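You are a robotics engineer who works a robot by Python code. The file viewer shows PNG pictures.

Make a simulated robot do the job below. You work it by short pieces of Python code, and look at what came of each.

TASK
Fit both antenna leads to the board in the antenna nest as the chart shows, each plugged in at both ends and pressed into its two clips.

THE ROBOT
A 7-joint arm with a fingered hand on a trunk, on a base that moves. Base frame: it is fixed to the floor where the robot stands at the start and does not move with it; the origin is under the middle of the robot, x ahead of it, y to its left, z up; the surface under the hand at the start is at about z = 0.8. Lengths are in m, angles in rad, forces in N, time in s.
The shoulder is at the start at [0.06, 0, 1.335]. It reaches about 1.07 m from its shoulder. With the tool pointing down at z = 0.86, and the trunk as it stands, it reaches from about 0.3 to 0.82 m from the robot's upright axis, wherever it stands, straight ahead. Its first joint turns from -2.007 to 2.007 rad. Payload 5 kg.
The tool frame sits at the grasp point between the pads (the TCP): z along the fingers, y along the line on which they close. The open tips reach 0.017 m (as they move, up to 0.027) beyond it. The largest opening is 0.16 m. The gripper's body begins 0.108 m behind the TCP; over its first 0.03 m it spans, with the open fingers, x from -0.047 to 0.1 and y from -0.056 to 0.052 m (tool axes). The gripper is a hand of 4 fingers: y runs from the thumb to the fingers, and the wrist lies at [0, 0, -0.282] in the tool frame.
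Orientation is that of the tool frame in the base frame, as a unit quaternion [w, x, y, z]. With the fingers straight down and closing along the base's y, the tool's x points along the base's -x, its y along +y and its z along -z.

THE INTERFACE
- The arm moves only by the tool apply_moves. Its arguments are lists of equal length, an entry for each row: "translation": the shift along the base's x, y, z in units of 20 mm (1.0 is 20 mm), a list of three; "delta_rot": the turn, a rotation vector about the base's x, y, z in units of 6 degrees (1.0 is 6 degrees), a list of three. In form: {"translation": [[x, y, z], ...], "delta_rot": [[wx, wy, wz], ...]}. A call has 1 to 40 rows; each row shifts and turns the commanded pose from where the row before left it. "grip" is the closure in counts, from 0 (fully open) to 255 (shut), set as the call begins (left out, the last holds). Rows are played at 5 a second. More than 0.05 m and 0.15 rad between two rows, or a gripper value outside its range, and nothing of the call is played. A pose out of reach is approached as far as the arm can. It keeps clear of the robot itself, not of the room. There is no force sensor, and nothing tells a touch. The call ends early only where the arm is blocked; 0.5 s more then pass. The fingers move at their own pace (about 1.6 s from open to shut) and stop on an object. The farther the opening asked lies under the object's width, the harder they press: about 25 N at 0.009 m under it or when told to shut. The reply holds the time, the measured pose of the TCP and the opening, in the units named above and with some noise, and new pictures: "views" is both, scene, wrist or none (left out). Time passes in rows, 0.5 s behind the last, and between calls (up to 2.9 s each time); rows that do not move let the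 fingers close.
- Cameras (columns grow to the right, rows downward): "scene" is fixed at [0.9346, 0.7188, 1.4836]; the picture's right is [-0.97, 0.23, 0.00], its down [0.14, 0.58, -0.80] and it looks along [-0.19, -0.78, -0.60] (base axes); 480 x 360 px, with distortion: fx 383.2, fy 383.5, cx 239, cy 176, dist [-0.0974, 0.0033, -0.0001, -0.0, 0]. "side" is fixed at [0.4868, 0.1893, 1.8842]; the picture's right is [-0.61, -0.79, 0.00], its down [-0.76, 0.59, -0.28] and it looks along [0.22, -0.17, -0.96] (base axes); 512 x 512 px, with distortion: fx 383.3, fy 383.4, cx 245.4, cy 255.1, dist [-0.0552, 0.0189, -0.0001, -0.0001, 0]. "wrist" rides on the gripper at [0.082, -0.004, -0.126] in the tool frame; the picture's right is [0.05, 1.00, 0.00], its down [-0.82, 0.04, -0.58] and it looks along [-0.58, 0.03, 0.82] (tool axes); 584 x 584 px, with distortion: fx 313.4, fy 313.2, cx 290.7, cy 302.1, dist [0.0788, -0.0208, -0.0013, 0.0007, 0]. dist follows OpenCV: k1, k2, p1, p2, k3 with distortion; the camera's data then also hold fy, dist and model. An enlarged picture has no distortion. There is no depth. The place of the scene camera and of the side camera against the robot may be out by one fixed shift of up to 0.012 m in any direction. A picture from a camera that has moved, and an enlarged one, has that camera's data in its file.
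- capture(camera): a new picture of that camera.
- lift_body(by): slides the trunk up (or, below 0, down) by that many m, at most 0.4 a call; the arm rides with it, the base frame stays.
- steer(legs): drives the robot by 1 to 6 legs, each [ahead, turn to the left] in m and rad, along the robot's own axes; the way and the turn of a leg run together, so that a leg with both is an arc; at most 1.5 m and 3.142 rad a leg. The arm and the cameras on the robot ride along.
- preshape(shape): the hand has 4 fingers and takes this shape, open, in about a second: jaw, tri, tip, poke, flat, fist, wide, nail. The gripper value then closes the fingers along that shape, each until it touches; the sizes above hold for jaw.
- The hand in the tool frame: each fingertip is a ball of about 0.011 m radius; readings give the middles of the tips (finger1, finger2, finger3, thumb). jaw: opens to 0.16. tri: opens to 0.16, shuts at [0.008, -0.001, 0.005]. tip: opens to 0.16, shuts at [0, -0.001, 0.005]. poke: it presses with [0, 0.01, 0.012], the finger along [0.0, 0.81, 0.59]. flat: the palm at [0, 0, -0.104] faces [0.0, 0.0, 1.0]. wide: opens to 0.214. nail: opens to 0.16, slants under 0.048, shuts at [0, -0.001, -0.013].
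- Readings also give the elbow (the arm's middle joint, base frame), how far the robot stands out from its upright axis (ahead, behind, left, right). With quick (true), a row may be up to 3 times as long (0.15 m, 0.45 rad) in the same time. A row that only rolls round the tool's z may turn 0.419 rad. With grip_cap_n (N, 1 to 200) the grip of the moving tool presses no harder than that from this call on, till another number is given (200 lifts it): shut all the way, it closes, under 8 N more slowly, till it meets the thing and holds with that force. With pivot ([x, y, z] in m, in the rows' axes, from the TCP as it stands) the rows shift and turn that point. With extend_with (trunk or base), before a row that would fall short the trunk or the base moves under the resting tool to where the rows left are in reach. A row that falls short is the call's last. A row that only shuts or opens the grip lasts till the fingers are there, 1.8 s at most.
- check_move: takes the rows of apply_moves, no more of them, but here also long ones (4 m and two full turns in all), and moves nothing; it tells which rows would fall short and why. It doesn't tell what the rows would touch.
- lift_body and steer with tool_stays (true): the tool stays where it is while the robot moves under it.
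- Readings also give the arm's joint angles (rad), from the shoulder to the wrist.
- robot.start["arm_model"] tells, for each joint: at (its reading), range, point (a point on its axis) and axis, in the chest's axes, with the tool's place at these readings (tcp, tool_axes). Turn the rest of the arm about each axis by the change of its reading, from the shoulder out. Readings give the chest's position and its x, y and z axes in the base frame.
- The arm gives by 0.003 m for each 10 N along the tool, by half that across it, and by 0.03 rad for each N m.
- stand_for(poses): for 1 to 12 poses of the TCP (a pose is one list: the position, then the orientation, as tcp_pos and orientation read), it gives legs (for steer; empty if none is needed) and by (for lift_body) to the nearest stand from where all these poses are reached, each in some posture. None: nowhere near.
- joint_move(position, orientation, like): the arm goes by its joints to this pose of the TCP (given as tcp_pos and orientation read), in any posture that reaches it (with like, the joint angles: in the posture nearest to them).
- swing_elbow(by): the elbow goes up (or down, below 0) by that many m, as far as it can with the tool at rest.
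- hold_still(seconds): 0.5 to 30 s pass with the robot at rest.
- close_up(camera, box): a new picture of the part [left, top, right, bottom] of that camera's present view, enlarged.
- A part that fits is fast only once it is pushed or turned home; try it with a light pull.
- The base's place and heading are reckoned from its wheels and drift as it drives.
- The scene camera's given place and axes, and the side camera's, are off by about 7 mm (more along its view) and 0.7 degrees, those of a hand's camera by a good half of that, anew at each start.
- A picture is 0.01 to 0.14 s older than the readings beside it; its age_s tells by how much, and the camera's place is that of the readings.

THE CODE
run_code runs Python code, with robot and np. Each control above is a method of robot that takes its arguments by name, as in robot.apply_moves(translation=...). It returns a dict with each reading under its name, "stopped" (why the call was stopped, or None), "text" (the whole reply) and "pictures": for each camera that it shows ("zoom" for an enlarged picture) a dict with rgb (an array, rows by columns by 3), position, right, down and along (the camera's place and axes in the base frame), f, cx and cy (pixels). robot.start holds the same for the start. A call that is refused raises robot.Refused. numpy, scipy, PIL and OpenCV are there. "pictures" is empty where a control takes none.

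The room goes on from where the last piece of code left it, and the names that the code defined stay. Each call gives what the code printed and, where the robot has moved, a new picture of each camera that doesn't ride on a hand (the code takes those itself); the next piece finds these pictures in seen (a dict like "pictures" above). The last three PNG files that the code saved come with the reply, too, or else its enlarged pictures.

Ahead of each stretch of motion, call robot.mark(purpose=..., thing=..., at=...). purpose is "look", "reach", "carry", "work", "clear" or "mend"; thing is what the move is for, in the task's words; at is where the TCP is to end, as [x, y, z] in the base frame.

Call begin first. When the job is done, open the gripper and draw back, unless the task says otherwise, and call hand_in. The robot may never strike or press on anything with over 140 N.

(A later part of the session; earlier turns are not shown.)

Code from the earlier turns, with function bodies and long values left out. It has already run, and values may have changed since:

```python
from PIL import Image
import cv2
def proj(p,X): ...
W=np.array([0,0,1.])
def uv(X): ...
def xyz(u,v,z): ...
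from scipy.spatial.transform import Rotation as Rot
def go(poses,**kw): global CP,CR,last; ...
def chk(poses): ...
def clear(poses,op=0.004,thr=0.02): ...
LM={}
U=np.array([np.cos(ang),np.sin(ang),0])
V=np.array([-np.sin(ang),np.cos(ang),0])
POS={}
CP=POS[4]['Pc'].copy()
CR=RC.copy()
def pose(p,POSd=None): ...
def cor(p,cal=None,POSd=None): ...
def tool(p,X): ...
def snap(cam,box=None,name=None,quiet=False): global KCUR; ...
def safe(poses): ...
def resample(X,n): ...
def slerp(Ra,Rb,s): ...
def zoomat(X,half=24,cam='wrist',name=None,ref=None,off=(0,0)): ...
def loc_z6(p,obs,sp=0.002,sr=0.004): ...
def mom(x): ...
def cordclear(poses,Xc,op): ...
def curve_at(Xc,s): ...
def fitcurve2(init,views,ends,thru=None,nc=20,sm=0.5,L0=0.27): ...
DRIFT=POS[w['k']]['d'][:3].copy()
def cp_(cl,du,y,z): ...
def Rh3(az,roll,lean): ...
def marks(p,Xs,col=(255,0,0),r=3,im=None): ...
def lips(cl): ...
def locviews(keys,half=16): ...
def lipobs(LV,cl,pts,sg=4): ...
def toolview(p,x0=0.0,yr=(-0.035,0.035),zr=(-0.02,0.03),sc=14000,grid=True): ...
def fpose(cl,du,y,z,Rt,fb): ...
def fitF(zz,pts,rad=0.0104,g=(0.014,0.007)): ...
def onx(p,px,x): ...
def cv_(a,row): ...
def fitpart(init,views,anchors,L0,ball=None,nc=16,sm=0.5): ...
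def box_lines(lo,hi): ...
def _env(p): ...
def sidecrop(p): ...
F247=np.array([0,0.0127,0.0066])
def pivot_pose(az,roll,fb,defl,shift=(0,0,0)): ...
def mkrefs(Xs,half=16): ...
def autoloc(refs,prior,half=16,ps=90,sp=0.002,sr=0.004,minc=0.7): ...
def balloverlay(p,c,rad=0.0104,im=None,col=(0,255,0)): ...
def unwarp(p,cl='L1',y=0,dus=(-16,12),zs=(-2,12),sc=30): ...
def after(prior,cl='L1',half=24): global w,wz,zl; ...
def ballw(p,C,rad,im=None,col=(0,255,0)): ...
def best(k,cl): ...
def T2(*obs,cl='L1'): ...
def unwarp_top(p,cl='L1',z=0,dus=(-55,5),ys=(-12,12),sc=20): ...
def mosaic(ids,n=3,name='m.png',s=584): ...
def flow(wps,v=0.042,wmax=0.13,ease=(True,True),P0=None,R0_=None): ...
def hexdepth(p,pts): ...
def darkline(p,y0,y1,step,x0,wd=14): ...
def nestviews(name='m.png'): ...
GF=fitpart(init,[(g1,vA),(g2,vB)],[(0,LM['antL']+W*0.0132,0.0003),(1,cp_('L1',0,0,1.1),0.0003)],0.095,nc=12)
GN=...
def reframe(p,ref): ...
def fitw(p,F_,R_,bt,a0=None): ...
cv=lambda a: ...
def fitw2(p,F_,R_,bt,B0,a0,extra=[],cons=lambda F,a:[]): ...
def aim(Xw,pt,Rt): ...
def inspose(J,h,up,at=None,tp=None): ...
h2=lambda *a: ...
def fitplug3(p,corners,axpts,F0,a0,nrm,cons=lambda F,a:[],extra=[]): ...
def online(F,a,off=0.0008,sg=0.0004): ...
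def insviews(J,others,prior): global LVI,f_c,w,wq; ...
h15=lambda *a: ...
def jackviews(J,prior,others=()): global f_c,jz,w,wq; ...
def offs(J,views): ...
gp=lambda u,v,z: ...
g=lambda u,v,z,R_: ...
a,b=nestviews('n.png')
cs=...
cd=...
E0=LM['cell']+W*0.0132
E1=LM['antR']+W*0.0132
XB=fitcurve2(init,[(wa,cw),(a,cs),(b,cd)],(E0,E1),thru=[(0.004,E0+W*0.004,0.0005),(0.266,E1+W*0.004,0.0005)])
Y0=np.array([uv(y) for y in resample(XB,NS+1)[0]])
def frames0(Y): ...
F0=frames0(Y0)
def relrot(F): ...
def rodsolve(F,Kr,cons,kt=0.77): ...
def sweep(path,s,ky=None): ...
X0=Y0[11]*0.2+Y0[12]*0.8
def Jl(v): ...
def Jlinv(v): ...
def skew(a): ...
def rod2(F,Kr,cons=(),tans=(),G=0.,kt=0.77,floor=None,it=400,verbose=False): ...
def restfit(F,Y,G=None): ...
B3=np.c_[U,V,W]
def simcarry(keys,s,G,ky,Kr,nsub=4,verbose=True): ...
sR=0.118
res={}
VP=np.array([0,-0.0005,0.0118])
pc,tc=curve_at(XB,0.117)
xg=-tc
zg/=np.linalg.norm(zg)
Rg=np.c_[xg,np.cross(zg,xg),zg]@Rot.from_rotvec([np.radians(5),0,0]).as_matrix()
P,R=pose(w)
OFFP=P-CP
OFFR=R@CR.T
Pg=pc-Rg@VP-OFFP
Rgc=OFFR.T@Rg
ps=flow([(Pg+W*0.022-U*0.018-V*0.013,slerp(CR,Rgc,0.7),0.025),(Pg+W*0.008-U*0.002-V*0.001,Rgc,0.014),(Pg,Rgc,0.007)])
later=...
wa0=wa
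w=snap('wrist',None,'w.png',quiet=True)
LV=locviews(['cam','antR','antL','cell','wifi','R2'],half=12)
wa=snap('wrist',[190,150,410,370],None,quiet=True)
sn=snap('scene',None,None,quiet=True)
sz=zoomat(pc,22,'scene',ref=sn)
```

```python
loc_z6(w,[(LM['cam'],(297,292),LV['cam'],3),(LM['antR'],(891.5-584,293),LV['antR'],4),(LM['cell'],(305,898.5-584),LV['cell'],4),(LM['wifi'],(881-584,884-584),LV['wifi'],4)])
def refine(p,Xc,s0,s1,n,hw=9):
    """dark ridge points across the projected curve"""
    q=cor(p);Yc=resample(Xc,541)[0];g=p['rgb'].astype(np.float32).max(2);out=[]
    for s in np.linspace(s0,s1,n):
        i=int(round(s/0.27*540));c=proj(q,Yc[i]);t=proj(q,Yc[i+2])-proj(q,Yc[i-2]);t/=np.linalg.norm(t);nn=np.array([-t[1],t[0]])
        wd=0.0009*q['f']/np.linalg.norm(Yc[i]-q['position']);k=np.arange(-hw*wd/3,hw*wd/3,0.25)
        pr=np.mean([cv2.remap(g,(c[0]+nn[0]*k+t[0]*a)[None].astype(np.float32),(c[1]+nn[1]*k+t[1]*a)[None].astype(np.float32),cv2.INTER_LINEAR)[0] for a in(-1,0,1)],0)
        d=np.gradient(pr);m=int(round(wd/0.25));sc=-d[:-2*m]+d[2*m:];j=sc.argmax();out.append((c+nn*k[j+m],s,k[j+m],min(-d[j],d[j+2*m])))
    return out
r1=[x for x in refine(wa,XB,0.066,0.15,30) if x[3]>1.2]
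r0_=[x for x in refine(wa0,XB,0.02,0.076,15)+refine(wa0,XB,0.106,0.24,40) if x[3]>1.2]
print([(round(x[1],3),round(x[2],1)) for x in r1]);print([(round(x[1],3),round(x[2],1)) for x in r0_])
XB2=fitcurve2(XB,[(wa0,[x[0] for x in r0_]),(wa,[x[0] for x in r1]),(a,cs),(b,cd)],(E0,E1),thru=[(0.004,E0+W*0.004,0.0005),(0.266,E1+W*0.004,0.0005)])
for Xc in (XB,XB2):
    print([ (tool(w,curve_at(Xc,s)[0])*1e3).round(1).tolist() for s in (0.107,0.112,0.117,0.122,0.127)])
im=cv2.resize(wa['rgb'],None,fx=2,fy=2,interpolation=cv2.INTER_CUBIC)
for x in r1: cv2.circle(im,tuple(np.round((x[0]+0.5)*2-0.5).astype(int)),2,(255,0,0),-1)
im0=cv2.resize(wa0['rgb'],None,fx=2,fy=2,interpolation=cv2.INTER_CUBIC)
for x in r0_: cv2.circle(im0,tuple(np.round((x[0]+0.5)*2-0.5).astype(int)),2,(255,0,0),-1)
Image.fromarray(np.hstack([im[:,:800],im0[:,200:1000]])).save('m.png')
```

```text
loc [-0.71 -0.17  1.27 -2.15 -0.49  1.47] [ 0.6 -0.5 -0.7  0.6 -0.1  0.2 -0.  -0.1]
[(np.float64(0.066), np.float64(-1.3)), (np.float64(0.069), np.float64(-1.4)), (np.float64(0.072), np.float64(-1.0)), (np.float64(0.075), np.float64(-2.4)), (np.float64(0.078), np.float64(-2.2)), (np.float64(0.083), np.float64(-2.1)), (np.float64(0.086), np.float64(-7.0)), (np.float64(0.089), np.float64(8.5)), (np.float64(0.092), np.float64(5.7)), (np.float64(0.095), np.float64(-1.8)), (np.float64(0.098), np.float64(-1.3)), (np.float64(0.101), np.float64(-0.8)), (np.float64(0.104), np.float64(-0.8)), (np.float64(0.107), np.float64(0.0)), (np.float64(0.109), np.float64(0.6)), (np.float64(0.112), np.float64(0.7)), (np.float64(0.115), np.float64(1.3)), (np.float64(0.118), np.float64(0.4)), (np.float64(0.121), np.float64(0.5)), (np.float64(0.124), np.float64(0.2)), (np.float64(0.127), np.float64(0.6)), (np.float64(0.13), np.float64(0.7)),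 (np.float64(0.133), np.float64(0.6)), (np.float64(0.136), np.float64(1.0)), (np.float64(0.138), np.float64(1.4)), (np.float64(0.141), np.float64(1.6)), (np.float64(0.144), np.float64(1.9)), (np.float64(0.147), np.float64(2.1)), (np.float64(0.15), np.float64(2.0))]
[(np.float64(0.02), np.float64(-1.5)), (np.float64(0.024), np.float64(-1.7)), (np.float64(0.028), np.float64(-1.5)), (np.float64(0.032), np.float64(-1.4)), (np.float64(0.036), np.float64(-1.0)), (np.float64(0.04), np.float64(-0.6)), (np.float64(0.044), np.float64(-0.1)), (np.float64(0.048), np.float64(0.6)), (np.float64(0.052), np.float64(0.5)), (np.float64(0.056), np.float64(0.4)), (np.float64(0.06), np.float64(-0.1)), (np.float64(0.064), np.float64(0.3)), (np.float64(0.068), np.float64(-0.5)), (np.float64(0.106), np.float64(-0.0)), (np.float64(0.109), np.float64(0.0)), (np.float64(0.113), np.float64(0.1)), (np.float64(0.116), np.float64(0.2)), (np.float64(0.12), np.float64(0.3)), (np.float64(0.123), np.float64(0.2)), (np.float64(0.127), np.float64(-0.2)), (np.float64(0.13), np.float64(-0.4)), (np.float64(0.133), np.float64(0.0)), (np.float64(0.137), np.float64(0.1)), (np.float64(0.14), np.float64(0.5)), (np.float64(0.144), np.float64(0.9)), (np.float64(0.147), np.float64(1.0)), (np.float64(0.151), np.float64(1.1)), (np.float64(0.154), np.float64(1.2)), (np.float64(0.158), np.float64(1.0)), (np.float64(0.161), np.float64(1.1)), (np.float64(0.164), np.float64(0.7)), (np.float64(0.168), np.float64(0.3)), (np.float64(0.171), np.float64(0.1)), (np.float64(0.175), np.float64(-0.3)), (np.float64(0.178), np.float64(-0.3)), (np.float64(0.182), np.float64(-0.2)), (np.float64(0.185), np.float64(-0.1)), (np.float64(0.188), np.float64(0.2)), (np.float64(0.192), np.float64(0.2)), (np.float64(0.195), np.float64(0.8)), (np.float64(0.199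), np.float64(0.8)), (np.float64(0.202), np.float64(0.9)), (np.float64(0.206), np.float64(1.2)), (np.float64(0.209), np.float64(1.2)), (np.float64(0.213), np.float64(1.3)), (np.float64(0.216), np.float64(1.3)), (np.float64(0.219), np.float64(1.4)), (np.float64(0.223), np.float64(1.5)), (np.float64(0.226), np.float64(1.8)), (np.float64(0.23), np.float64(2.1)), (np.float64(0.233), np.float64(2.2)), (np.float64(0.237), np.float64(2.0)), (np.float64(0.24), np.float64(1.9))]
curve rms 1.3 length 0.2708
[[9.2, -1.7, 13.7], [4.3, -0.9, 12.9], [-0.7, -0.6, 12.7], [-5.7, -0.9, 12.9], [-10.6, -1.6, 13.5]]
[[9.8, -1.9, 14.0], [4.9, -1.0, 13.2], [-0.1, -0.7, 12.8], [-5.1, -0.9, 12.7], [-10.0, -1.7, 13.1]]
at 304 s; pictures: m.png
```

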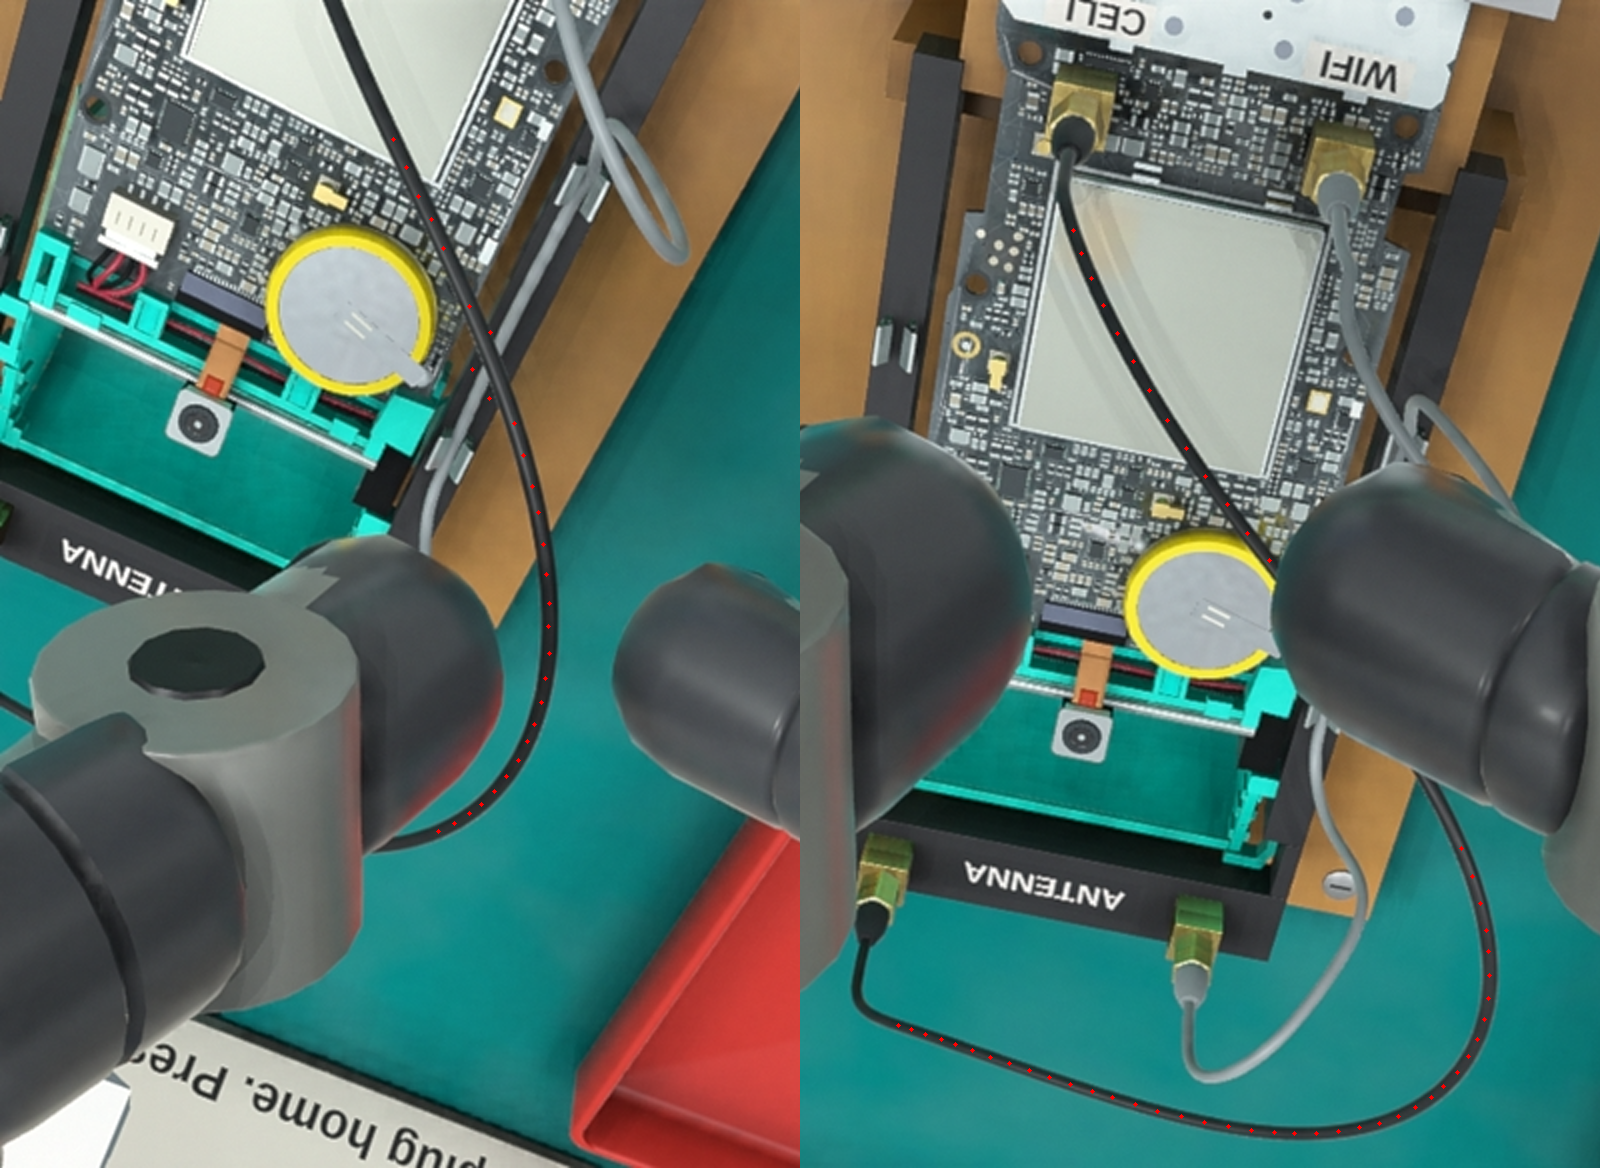

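```python
XB=XB2
P,R=pose(w);OFFP=P-CP;OFFR=R@CR.T;print(OFFP,Rot.from_matrix(OFFR).as_rotvec())
P1=CP+R@np.array([0,-0.0002,0.0012])
r=go([(P1,CR)]*4,grip=255,grip_cap_n=5)
dprev=POS[w['k']]['d'].copy()
w=snap('wrist',None,None,quiet=True);POS[w['k']]['d']=np.r_[CP+OFFP-POS[w['k']]['P'],dprev[3:]]
wz=snap('wrist',[258,235,330,307],None,quiet=True)
Pw,Rw=pose(w)
Image.fromarray(cv2.resize(marks(wz,[Pw+Rw@np.array([x,-0.0005,0.0118]) for x in (0.0,0.005,0.01,0.015,-0.01,-0.015)]),None,fx=1.5,fy=1.5,interpolation=cv2.INTER_CUBIC)).save('m.png')
```

```text
[-0.0016  0.0006  0.0013] [-0.0031  0.0011  0.0013]
t 305.3 stopped None uv [0.0491 0.0479 0.9517] err mm [-0.7  0.3  2.1] deg [-0.2   0.14  0.01]
 open 0.0002 tips [[0.0302, 0.1172, -0.0076], [0.0003, 0.007, 0.0063], [-0.03, 0.1165, -0.0074], [-0.0001, -0.0095, 0.0043]] q [-0.777, 0.948, -0.702, 2.028, -1.932, -0.604, 1.115] elbow [-0.21  0.09  1.54]
pose 127 reading-chain [-0.7  0.3  2.1] cam-chain [-1.2  1.8  1.5] [-0.2   0.14  0.01]
at 305 s; pictures: scene, side, m.png
```

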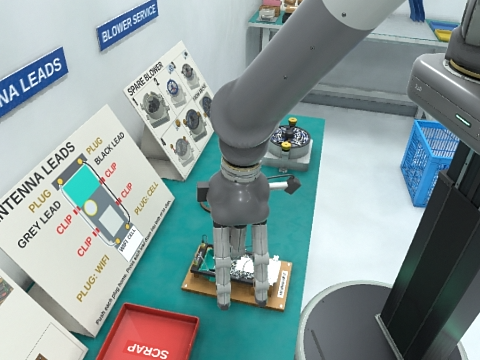

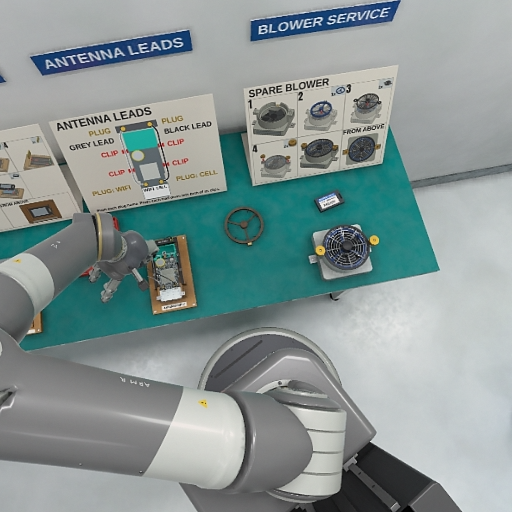

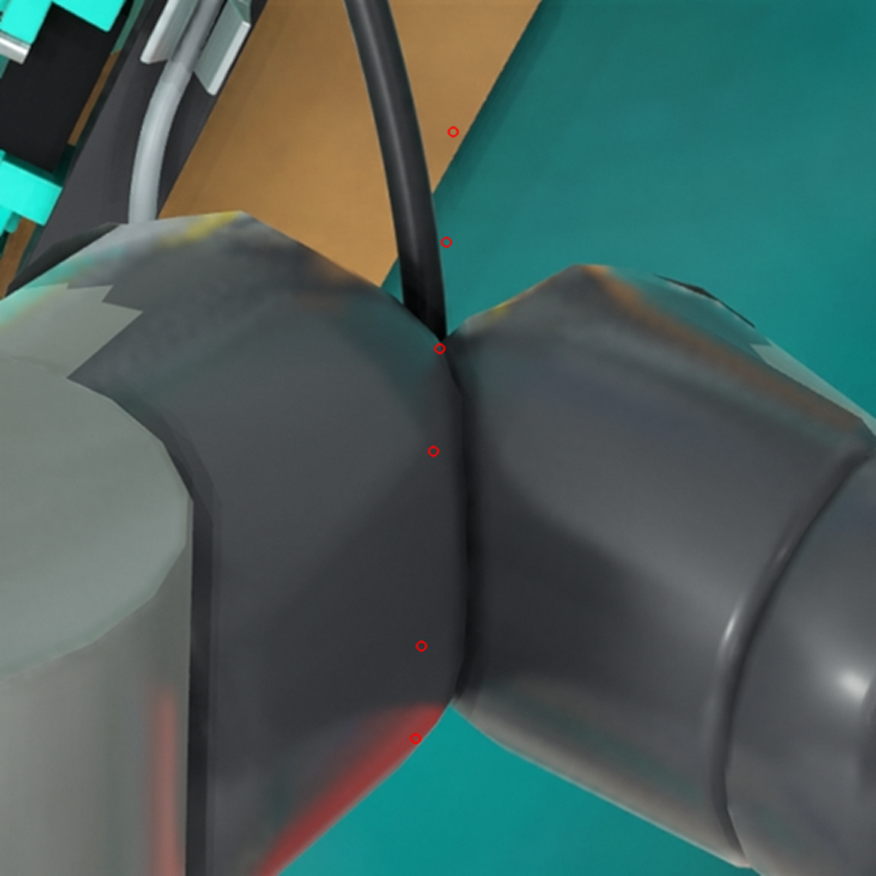

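```python
def vp(Xuv,Rt): return (xyz(*Xuv)-Rt@VP-OFFP,OFFR.T@Rt)
KB=[vp((0.050,0.020,0.946),Rh3(197,3,0)),vp((0.048,-0.012,0.942),Rh3(191,13,0)),vp((0.044,-0.040,0.916),Rh3(186,25,0)),vp((0.039,-0.043,0.886),Rh3(184,32,0)),vp((0.036,-0.037,0.861),Rh3(184,32,0))]
print((B3.T@CR).round(2));print((B3.T@KB[0][1]).round(2))
ps=flow(KB[:2],v=0.013,wmax=0.08)
cordclear(ps,GN,0.0);cordclear(ps,GF,0.0);safe(ps)
robot.mark(purpose='carry',thing='black lead over to its near right clip',at=[float(x) for x in KB[-1][0]-DRIFT])
r=go(ps)
dprev=POS[w['k']]['d'].copy()
w=snap('wrist',None,None,quiet=True);POS[w['k']]['d']=np.r_[CP+OFFP-POS[w['k']]['P'],dprev[3:]]
wz=snap('wrist',[258,235,330,307],None,quiet=True);wa=snap('wrist',[180,150,420,390],None,quiet=True)
Pw,Rw=pose(w)
Image.fromarray(np.hstack([cv2.resize(marks(wz,[Pw+Rw@np.array([x,-0.0005,0.0118]) for x in (0.0,0.005,0.01,0.015,-0.01,-0.015)]),None,fx=1.5,fy=1.5,interpolation=cv2.INTER_CUBIC),cv2.resize(wa['rgb'],None,fx=1.5,fy=1.5,interpolation=cv2.INTER_CUBIC)])).save('m.png')
a,b=nestviews('n.png')
```

```text
[[-0.92 -0.39  0.09]
 [-0.39  0.92 -0.06]
 [-0.06 -0.09 -0.99]]
[[-0.96 -0.29 -0.02]
 [-0.29  0.96  0.05]
 [-0.    0.06 -1.  ]]
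flow 7 max step 0.011 0.071
cord clearance {}
cord clearance {}
rows 7 net turn 21.8
t 307.2 stopped None uv [ 0.0483 -0.0119  0.9541] err mm [-0.7  2.6  1.8] deg [0.16 0.11 0.11]
 open 0.0002 tips [[0.0307, 0.1008, 0.0008], [0.0003, 0.007, 0.0063], [-0.0307, 0.0996, 0.0022], [-0.0001, -0.0095, 0.0043]] q [-0.337, 0.845, -0.539, 2.119, -1.637, -0.75, 0.77] elbow [-0.11 -0.    1.57]
pose 128 reading-chain [-0.7  2.6  1.8] cam-chain [-0.9  1.   1. ] [0.16 0.11 0.11]
at 307 s; pictures: scene, side, m.png, n.png
```

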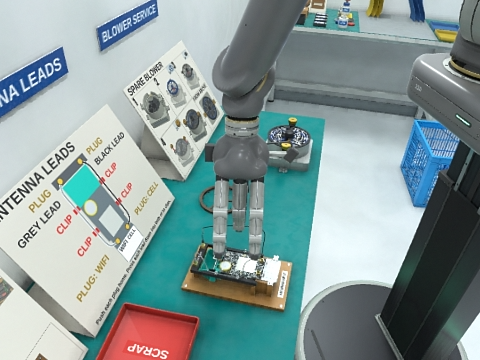

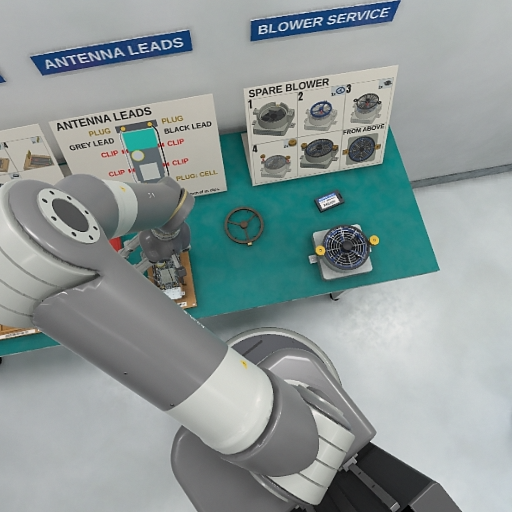

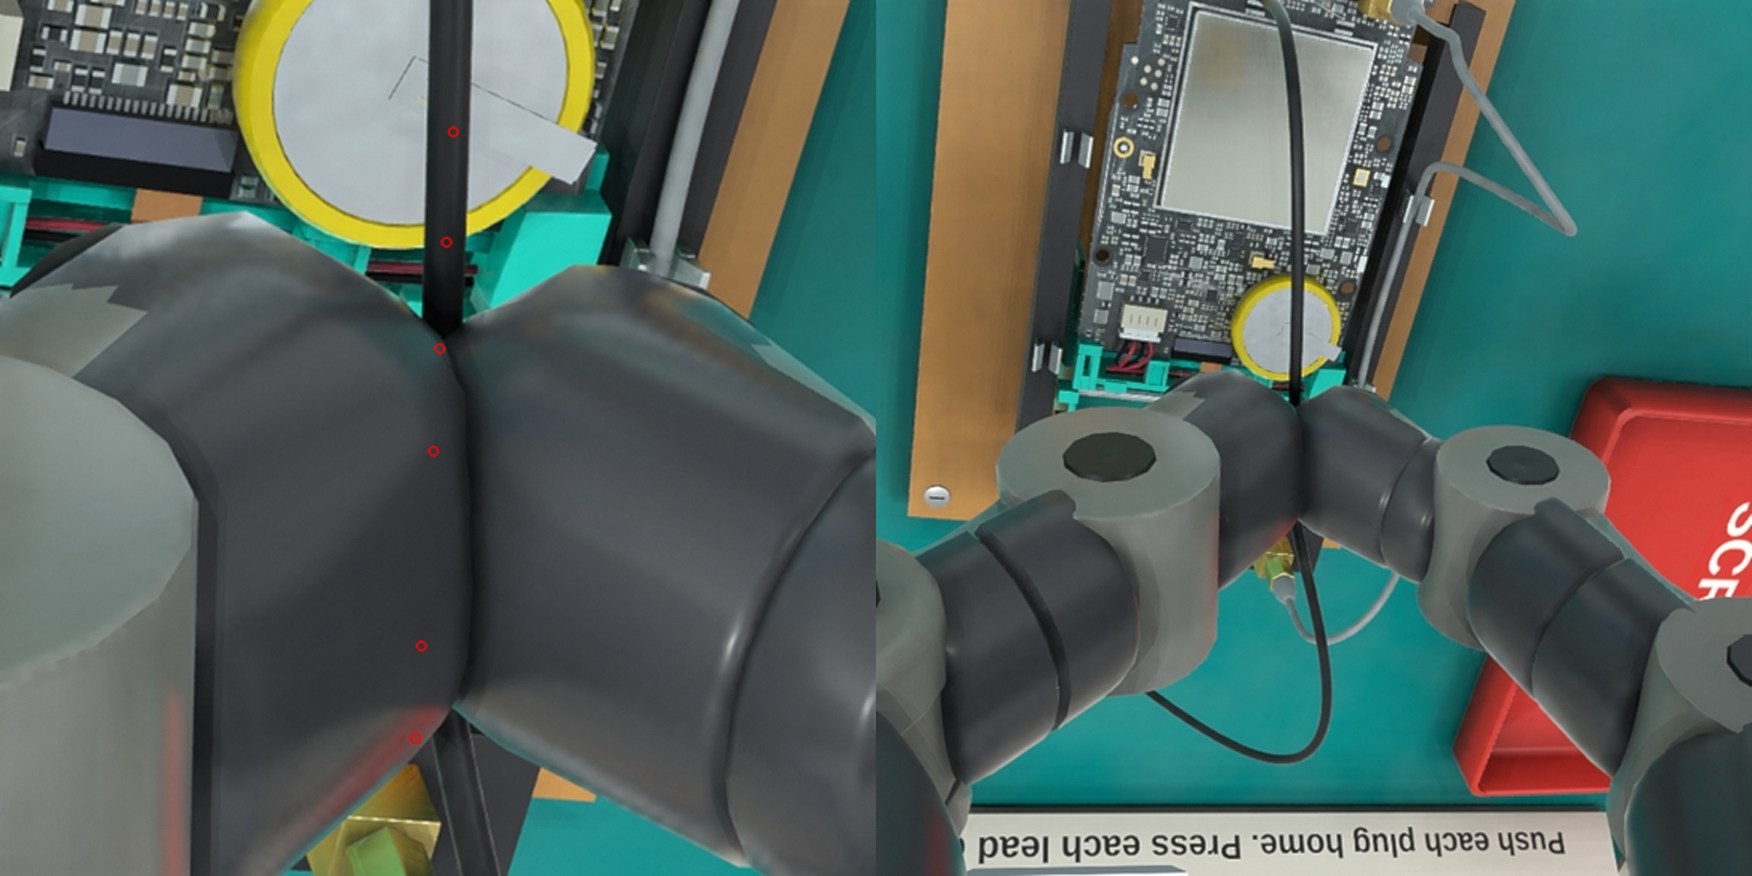

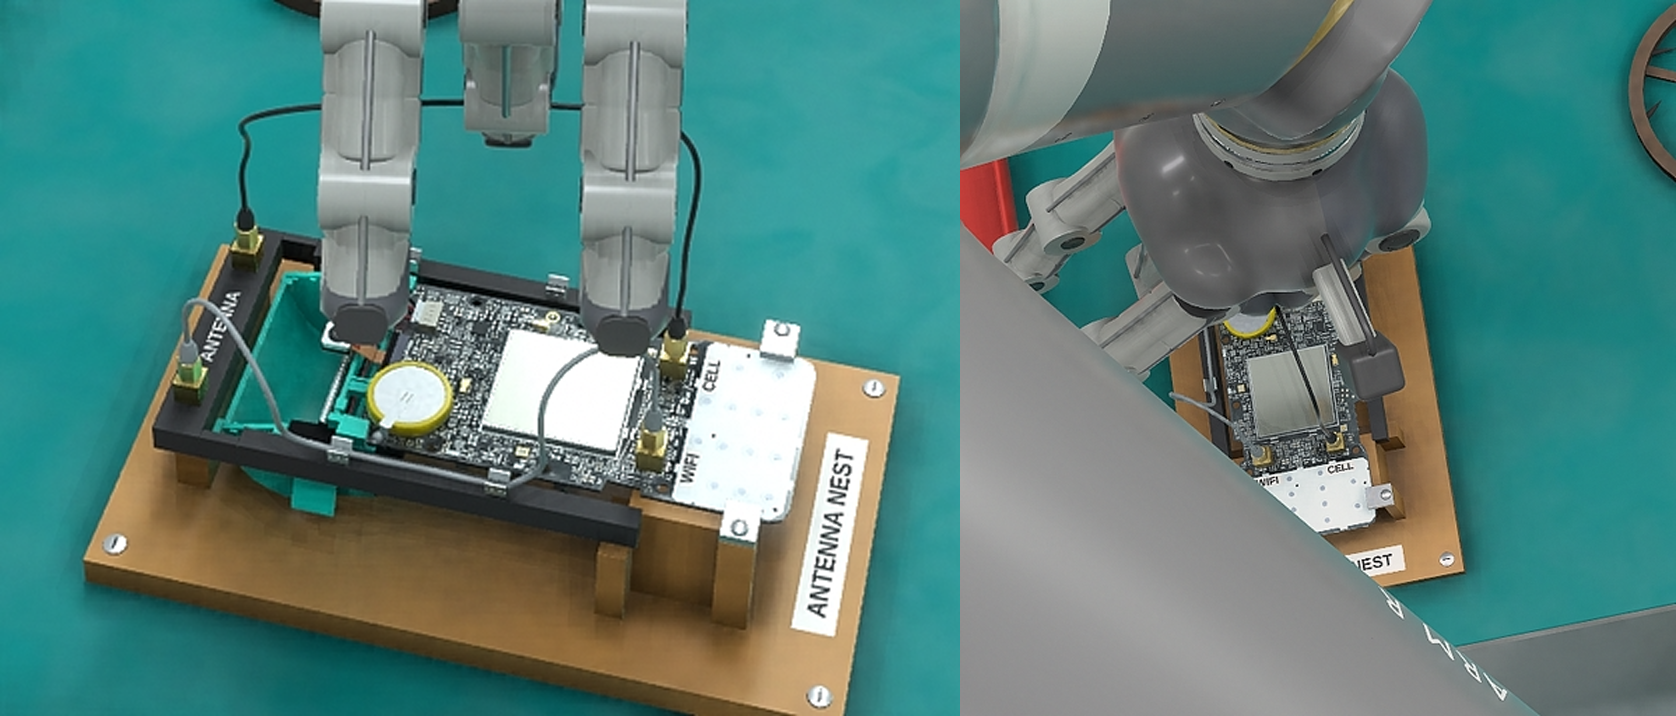

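```python
LV=locviews(['cam','antL','cell','wifi','R1','R2'],half=12)
cw=(np.array([(1272,5),(1286,30),(1293,90),(1297,170),(1298,250),(1297,330),(1296,390),(1302,540),(1315,590),(1325,650),(1327,700),(1318,740),(1295,759),(1265,757),(1220,738),(1160,700)])-[876,0])/1.5
cs=np.array([(243,195),(244,165),(245,140),(243,125),(255,114),(285,108),(315,105),(430,103),(455,103),(560,105),(578,106),(686,137),(697,165),(696,200),(689,250),(680,300)])/2.
Xp=Pw+Rw@VP
init=[E0,E0+W*0.02,xyz(-0.005,-0.015,0.91),xyz(0.015,-0.015,0.935),Xp,xyz(0.09,0.0,0.945),xyz(0.125,-0.005,0.925),xyz(0.132,-0.02,0.895),E1]
XB3=fitcurve2(init,[(wa,cw),(a,cs)],(E0,E1),thru=[(0.004,E0+W*0.004,0.0005),(0.266,E1+W*0.004,0.0005),(0.117,Xp,0.003)])
Y3=np.array([uv(y) for y in resample(XB3,28)[0]])
keysC=[(X0,Rh3(203,-5,0)),((0.050,0.020,0.946),Rh3(197,3,0)),((0.048,-0.012,0.942),Rh3(191,13,0))]
outs=[]
for G,ky in ((4568,None),(4568,0.25),(4568,0.15)):
    F,Kr2,Ys=simcarry(keysC,sR,G,ky,restfit(F0,Y0,G)[0],verbose=False);outs.append(Ys[-1]);print(ky,'rms',np.sqrt(((Ys[-1]-Y3)**2).sum(1).mean()))
print((np.c_[Y3,outs[0],outs[1]]*1e3).round(0)[::2])
```

```text
curve rms 0.35 length 0.2705
None rms 0.006453325068529845
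0.25 rms 0.006537804383139449
0.15 rms 0.00500997338014917
[[ -0. -16. 867.  -0. -16. 867.  -0. -16. 867.]
 [ -1. -18. 887.  -5. -20. 886.  -3. -20. 886.]
 [ -2. -20. 907.  -8. -25. 905.  -6. -26. 905.]
 [ -1. -21. 927.  -2. -27. 924.  -3. -29. 924.]
 [ 12. -20. 941.  13. -24. 937.  13. -24. 936.]
 [ 31. -16. 943.  31. -17. 941.  31. -17. 940.]
 [ 51. -11. 943.  50. -12. 942.  50. -12. 942.]
 [ 69.  -4. 946.  69.  -6. 947.  69.  -6. 947.]
 [ 88.   3. 948.  88.  -3. 950.  88.  -3. 950.]
 [107.   5. 944. 107.  -5. 946. 108.  -5. 947.]
 [120.  -0. 930. 121. -12. 933. 121. -12. 934.]
 [125. -11. 914. 127. -19. 916. 126. -19. 916.]
 [128. -20. 896. 131. -24. 897. 130. -24. 897.]
 [131. -24. 877. 132. -26. 877. 132. -26. 877.]]
at 307 s; pictures: m.png
```

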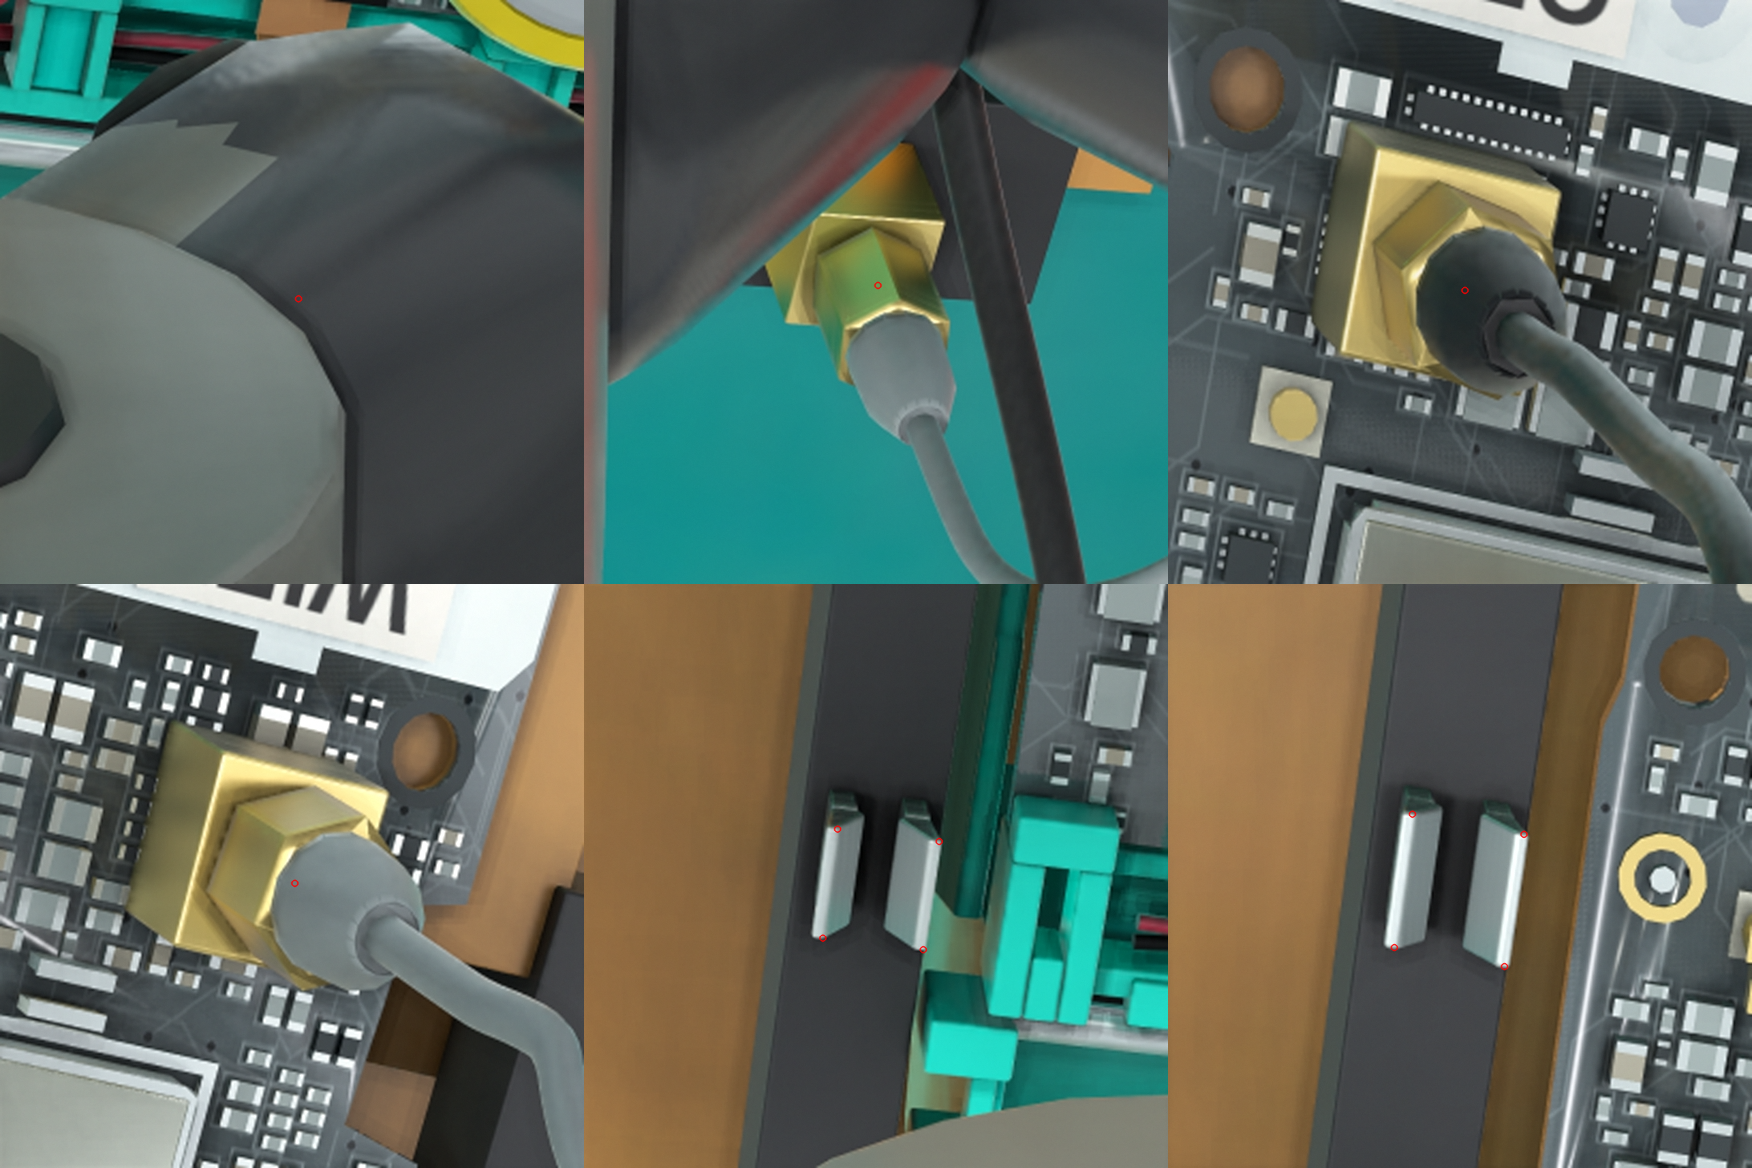

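```python
LV128=LV
loc_z6(w,[(LM['antL'],((944+787)/2-584,(219+322)/2+2),LV['antL'],6),(LM['cell'],((1558+1343)/2-1168,(188+352)/2),LV['cell'],4),(LM['wifi'],((387+175)/2,(795+945)/2-584),LV['wifi'],4)]+[(X,np.array(p)-[1168,584],LV['R2'],5) for X,p in zip(sorted(lips('R2'),key=lambda X:(round(uv(X)[0],3),uv(X)[1])),[(1407,815),(1523,835),(1388,945),(1503,966)])])
P,R=pose(w);OFFP=P-CP;OFFR=R@CR.T;print(OFFP,Rot.from_matrix(OFFR).as_rotvec())
KB=[vp((0.045,-0.044,0.922),Rh3(182,24,0)),vp((0.041,-0.050,0.892),Rh3(180,32,0)),vp((0.0375,-0.039,0.868),Rh3(183,32,0)),vp((0.0367,-0.0365,0.860),Rh3(184,32,0))]
ps=flow([KB[0]+(0.014,),KB[1]+(0.013,),KB[2]+(0.010,),KB[3]+(0.006,)],wmax=0.08)
cordclear(ps,GN,0.0);cordclear(ps,GF,0.0);clear(ps,0.0,0.012);safe(ps)
r=go(ps)
dprev=POS[w['k']]['d'].copy()
w=snap('wrist',None,None,quiet=True);POS[w['k']]['d']=np.r_[CP+OFFP-POS[w['k']]['P'],dprev[3:]]
wz=snap('wrist',[258,235,330,307],None,quiet=True);wa=snap('wrist',[180,150,420,390],None,quiet=True)
Pw,Rw=pose(w)
Image.fromarray(np.hstack([cv2.resize(marks(wz,[Pw+Rw@np.array([x,-0.0005,0.0118]) for x in (0.0,0.005,0.01,0.015,-0.01,-0.015)]),None,fx=1.5,fy=1.5,interpolation=cv2.INTER_CUBIC),cv2.resize(wa['rgb'],None,fx=1.5,fy=1.5,interpolation=cv2.INTER_CUBIC)])).save('w2.png')
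a,b=nestviews('n.png')
LV=locviews(['cam','antL','cell','wifi','L2','R2'],half=14)
```

```text
loc [-1.02 -0.49  1.08  2.76 -0.73 -2.38] [ 2.2  0.6  0.7  2.7  0.5  0.1 -0.5 -1.3 -1.4 -1.3 -0.2 -0.5 -1.1 -1.1]
[-0.0013  0.0002  0.0016] [ 0.0042 -0.0002 -0.0018]
flow 12 max step 0.014 0.072
cord clearance {'f1': (0.0123, 11)}
cord clearance {}
clear {('nails', 'frame'): (0.0049, 11), ('thtip', 'frame'): (0.0028, 11), ('nails', 'board'): (0.0085, 11), ('thtip', 'board'): (0.0104, 11), ('ftip', 'board'): (0.0095, 11), ('ftip', 'frame'): (0.0106, 11)}
rows 12 net turn 19.8
t 310.0 stopped None uv [ 0.0369 -0.0416  0.8685] err mm [-1.2  1.  -0.1] deg [ 0.13  0.05 -0.16]
 open 0.0002 tips [[0.0307, 0.1008, 0.0008], [0.0003, 0.007, 0.0063], [-0.0307, 0.0996, 0.0022], [-0.0001, -0.0095, 0.0043]] q [0.08, 1.087, -0.325, 2.08, -1.199, -0.983, 0.312] elbow [-0.01 -0.09  1.48]
pose 129 reading-chain [-1.2  1.  -0.1] cam-chain [-1.3  1.8  0.1] [ 0.13  0.05 -0.16]
at 310 s; pictures: scene, side, w2.png, n.png, m.png
```

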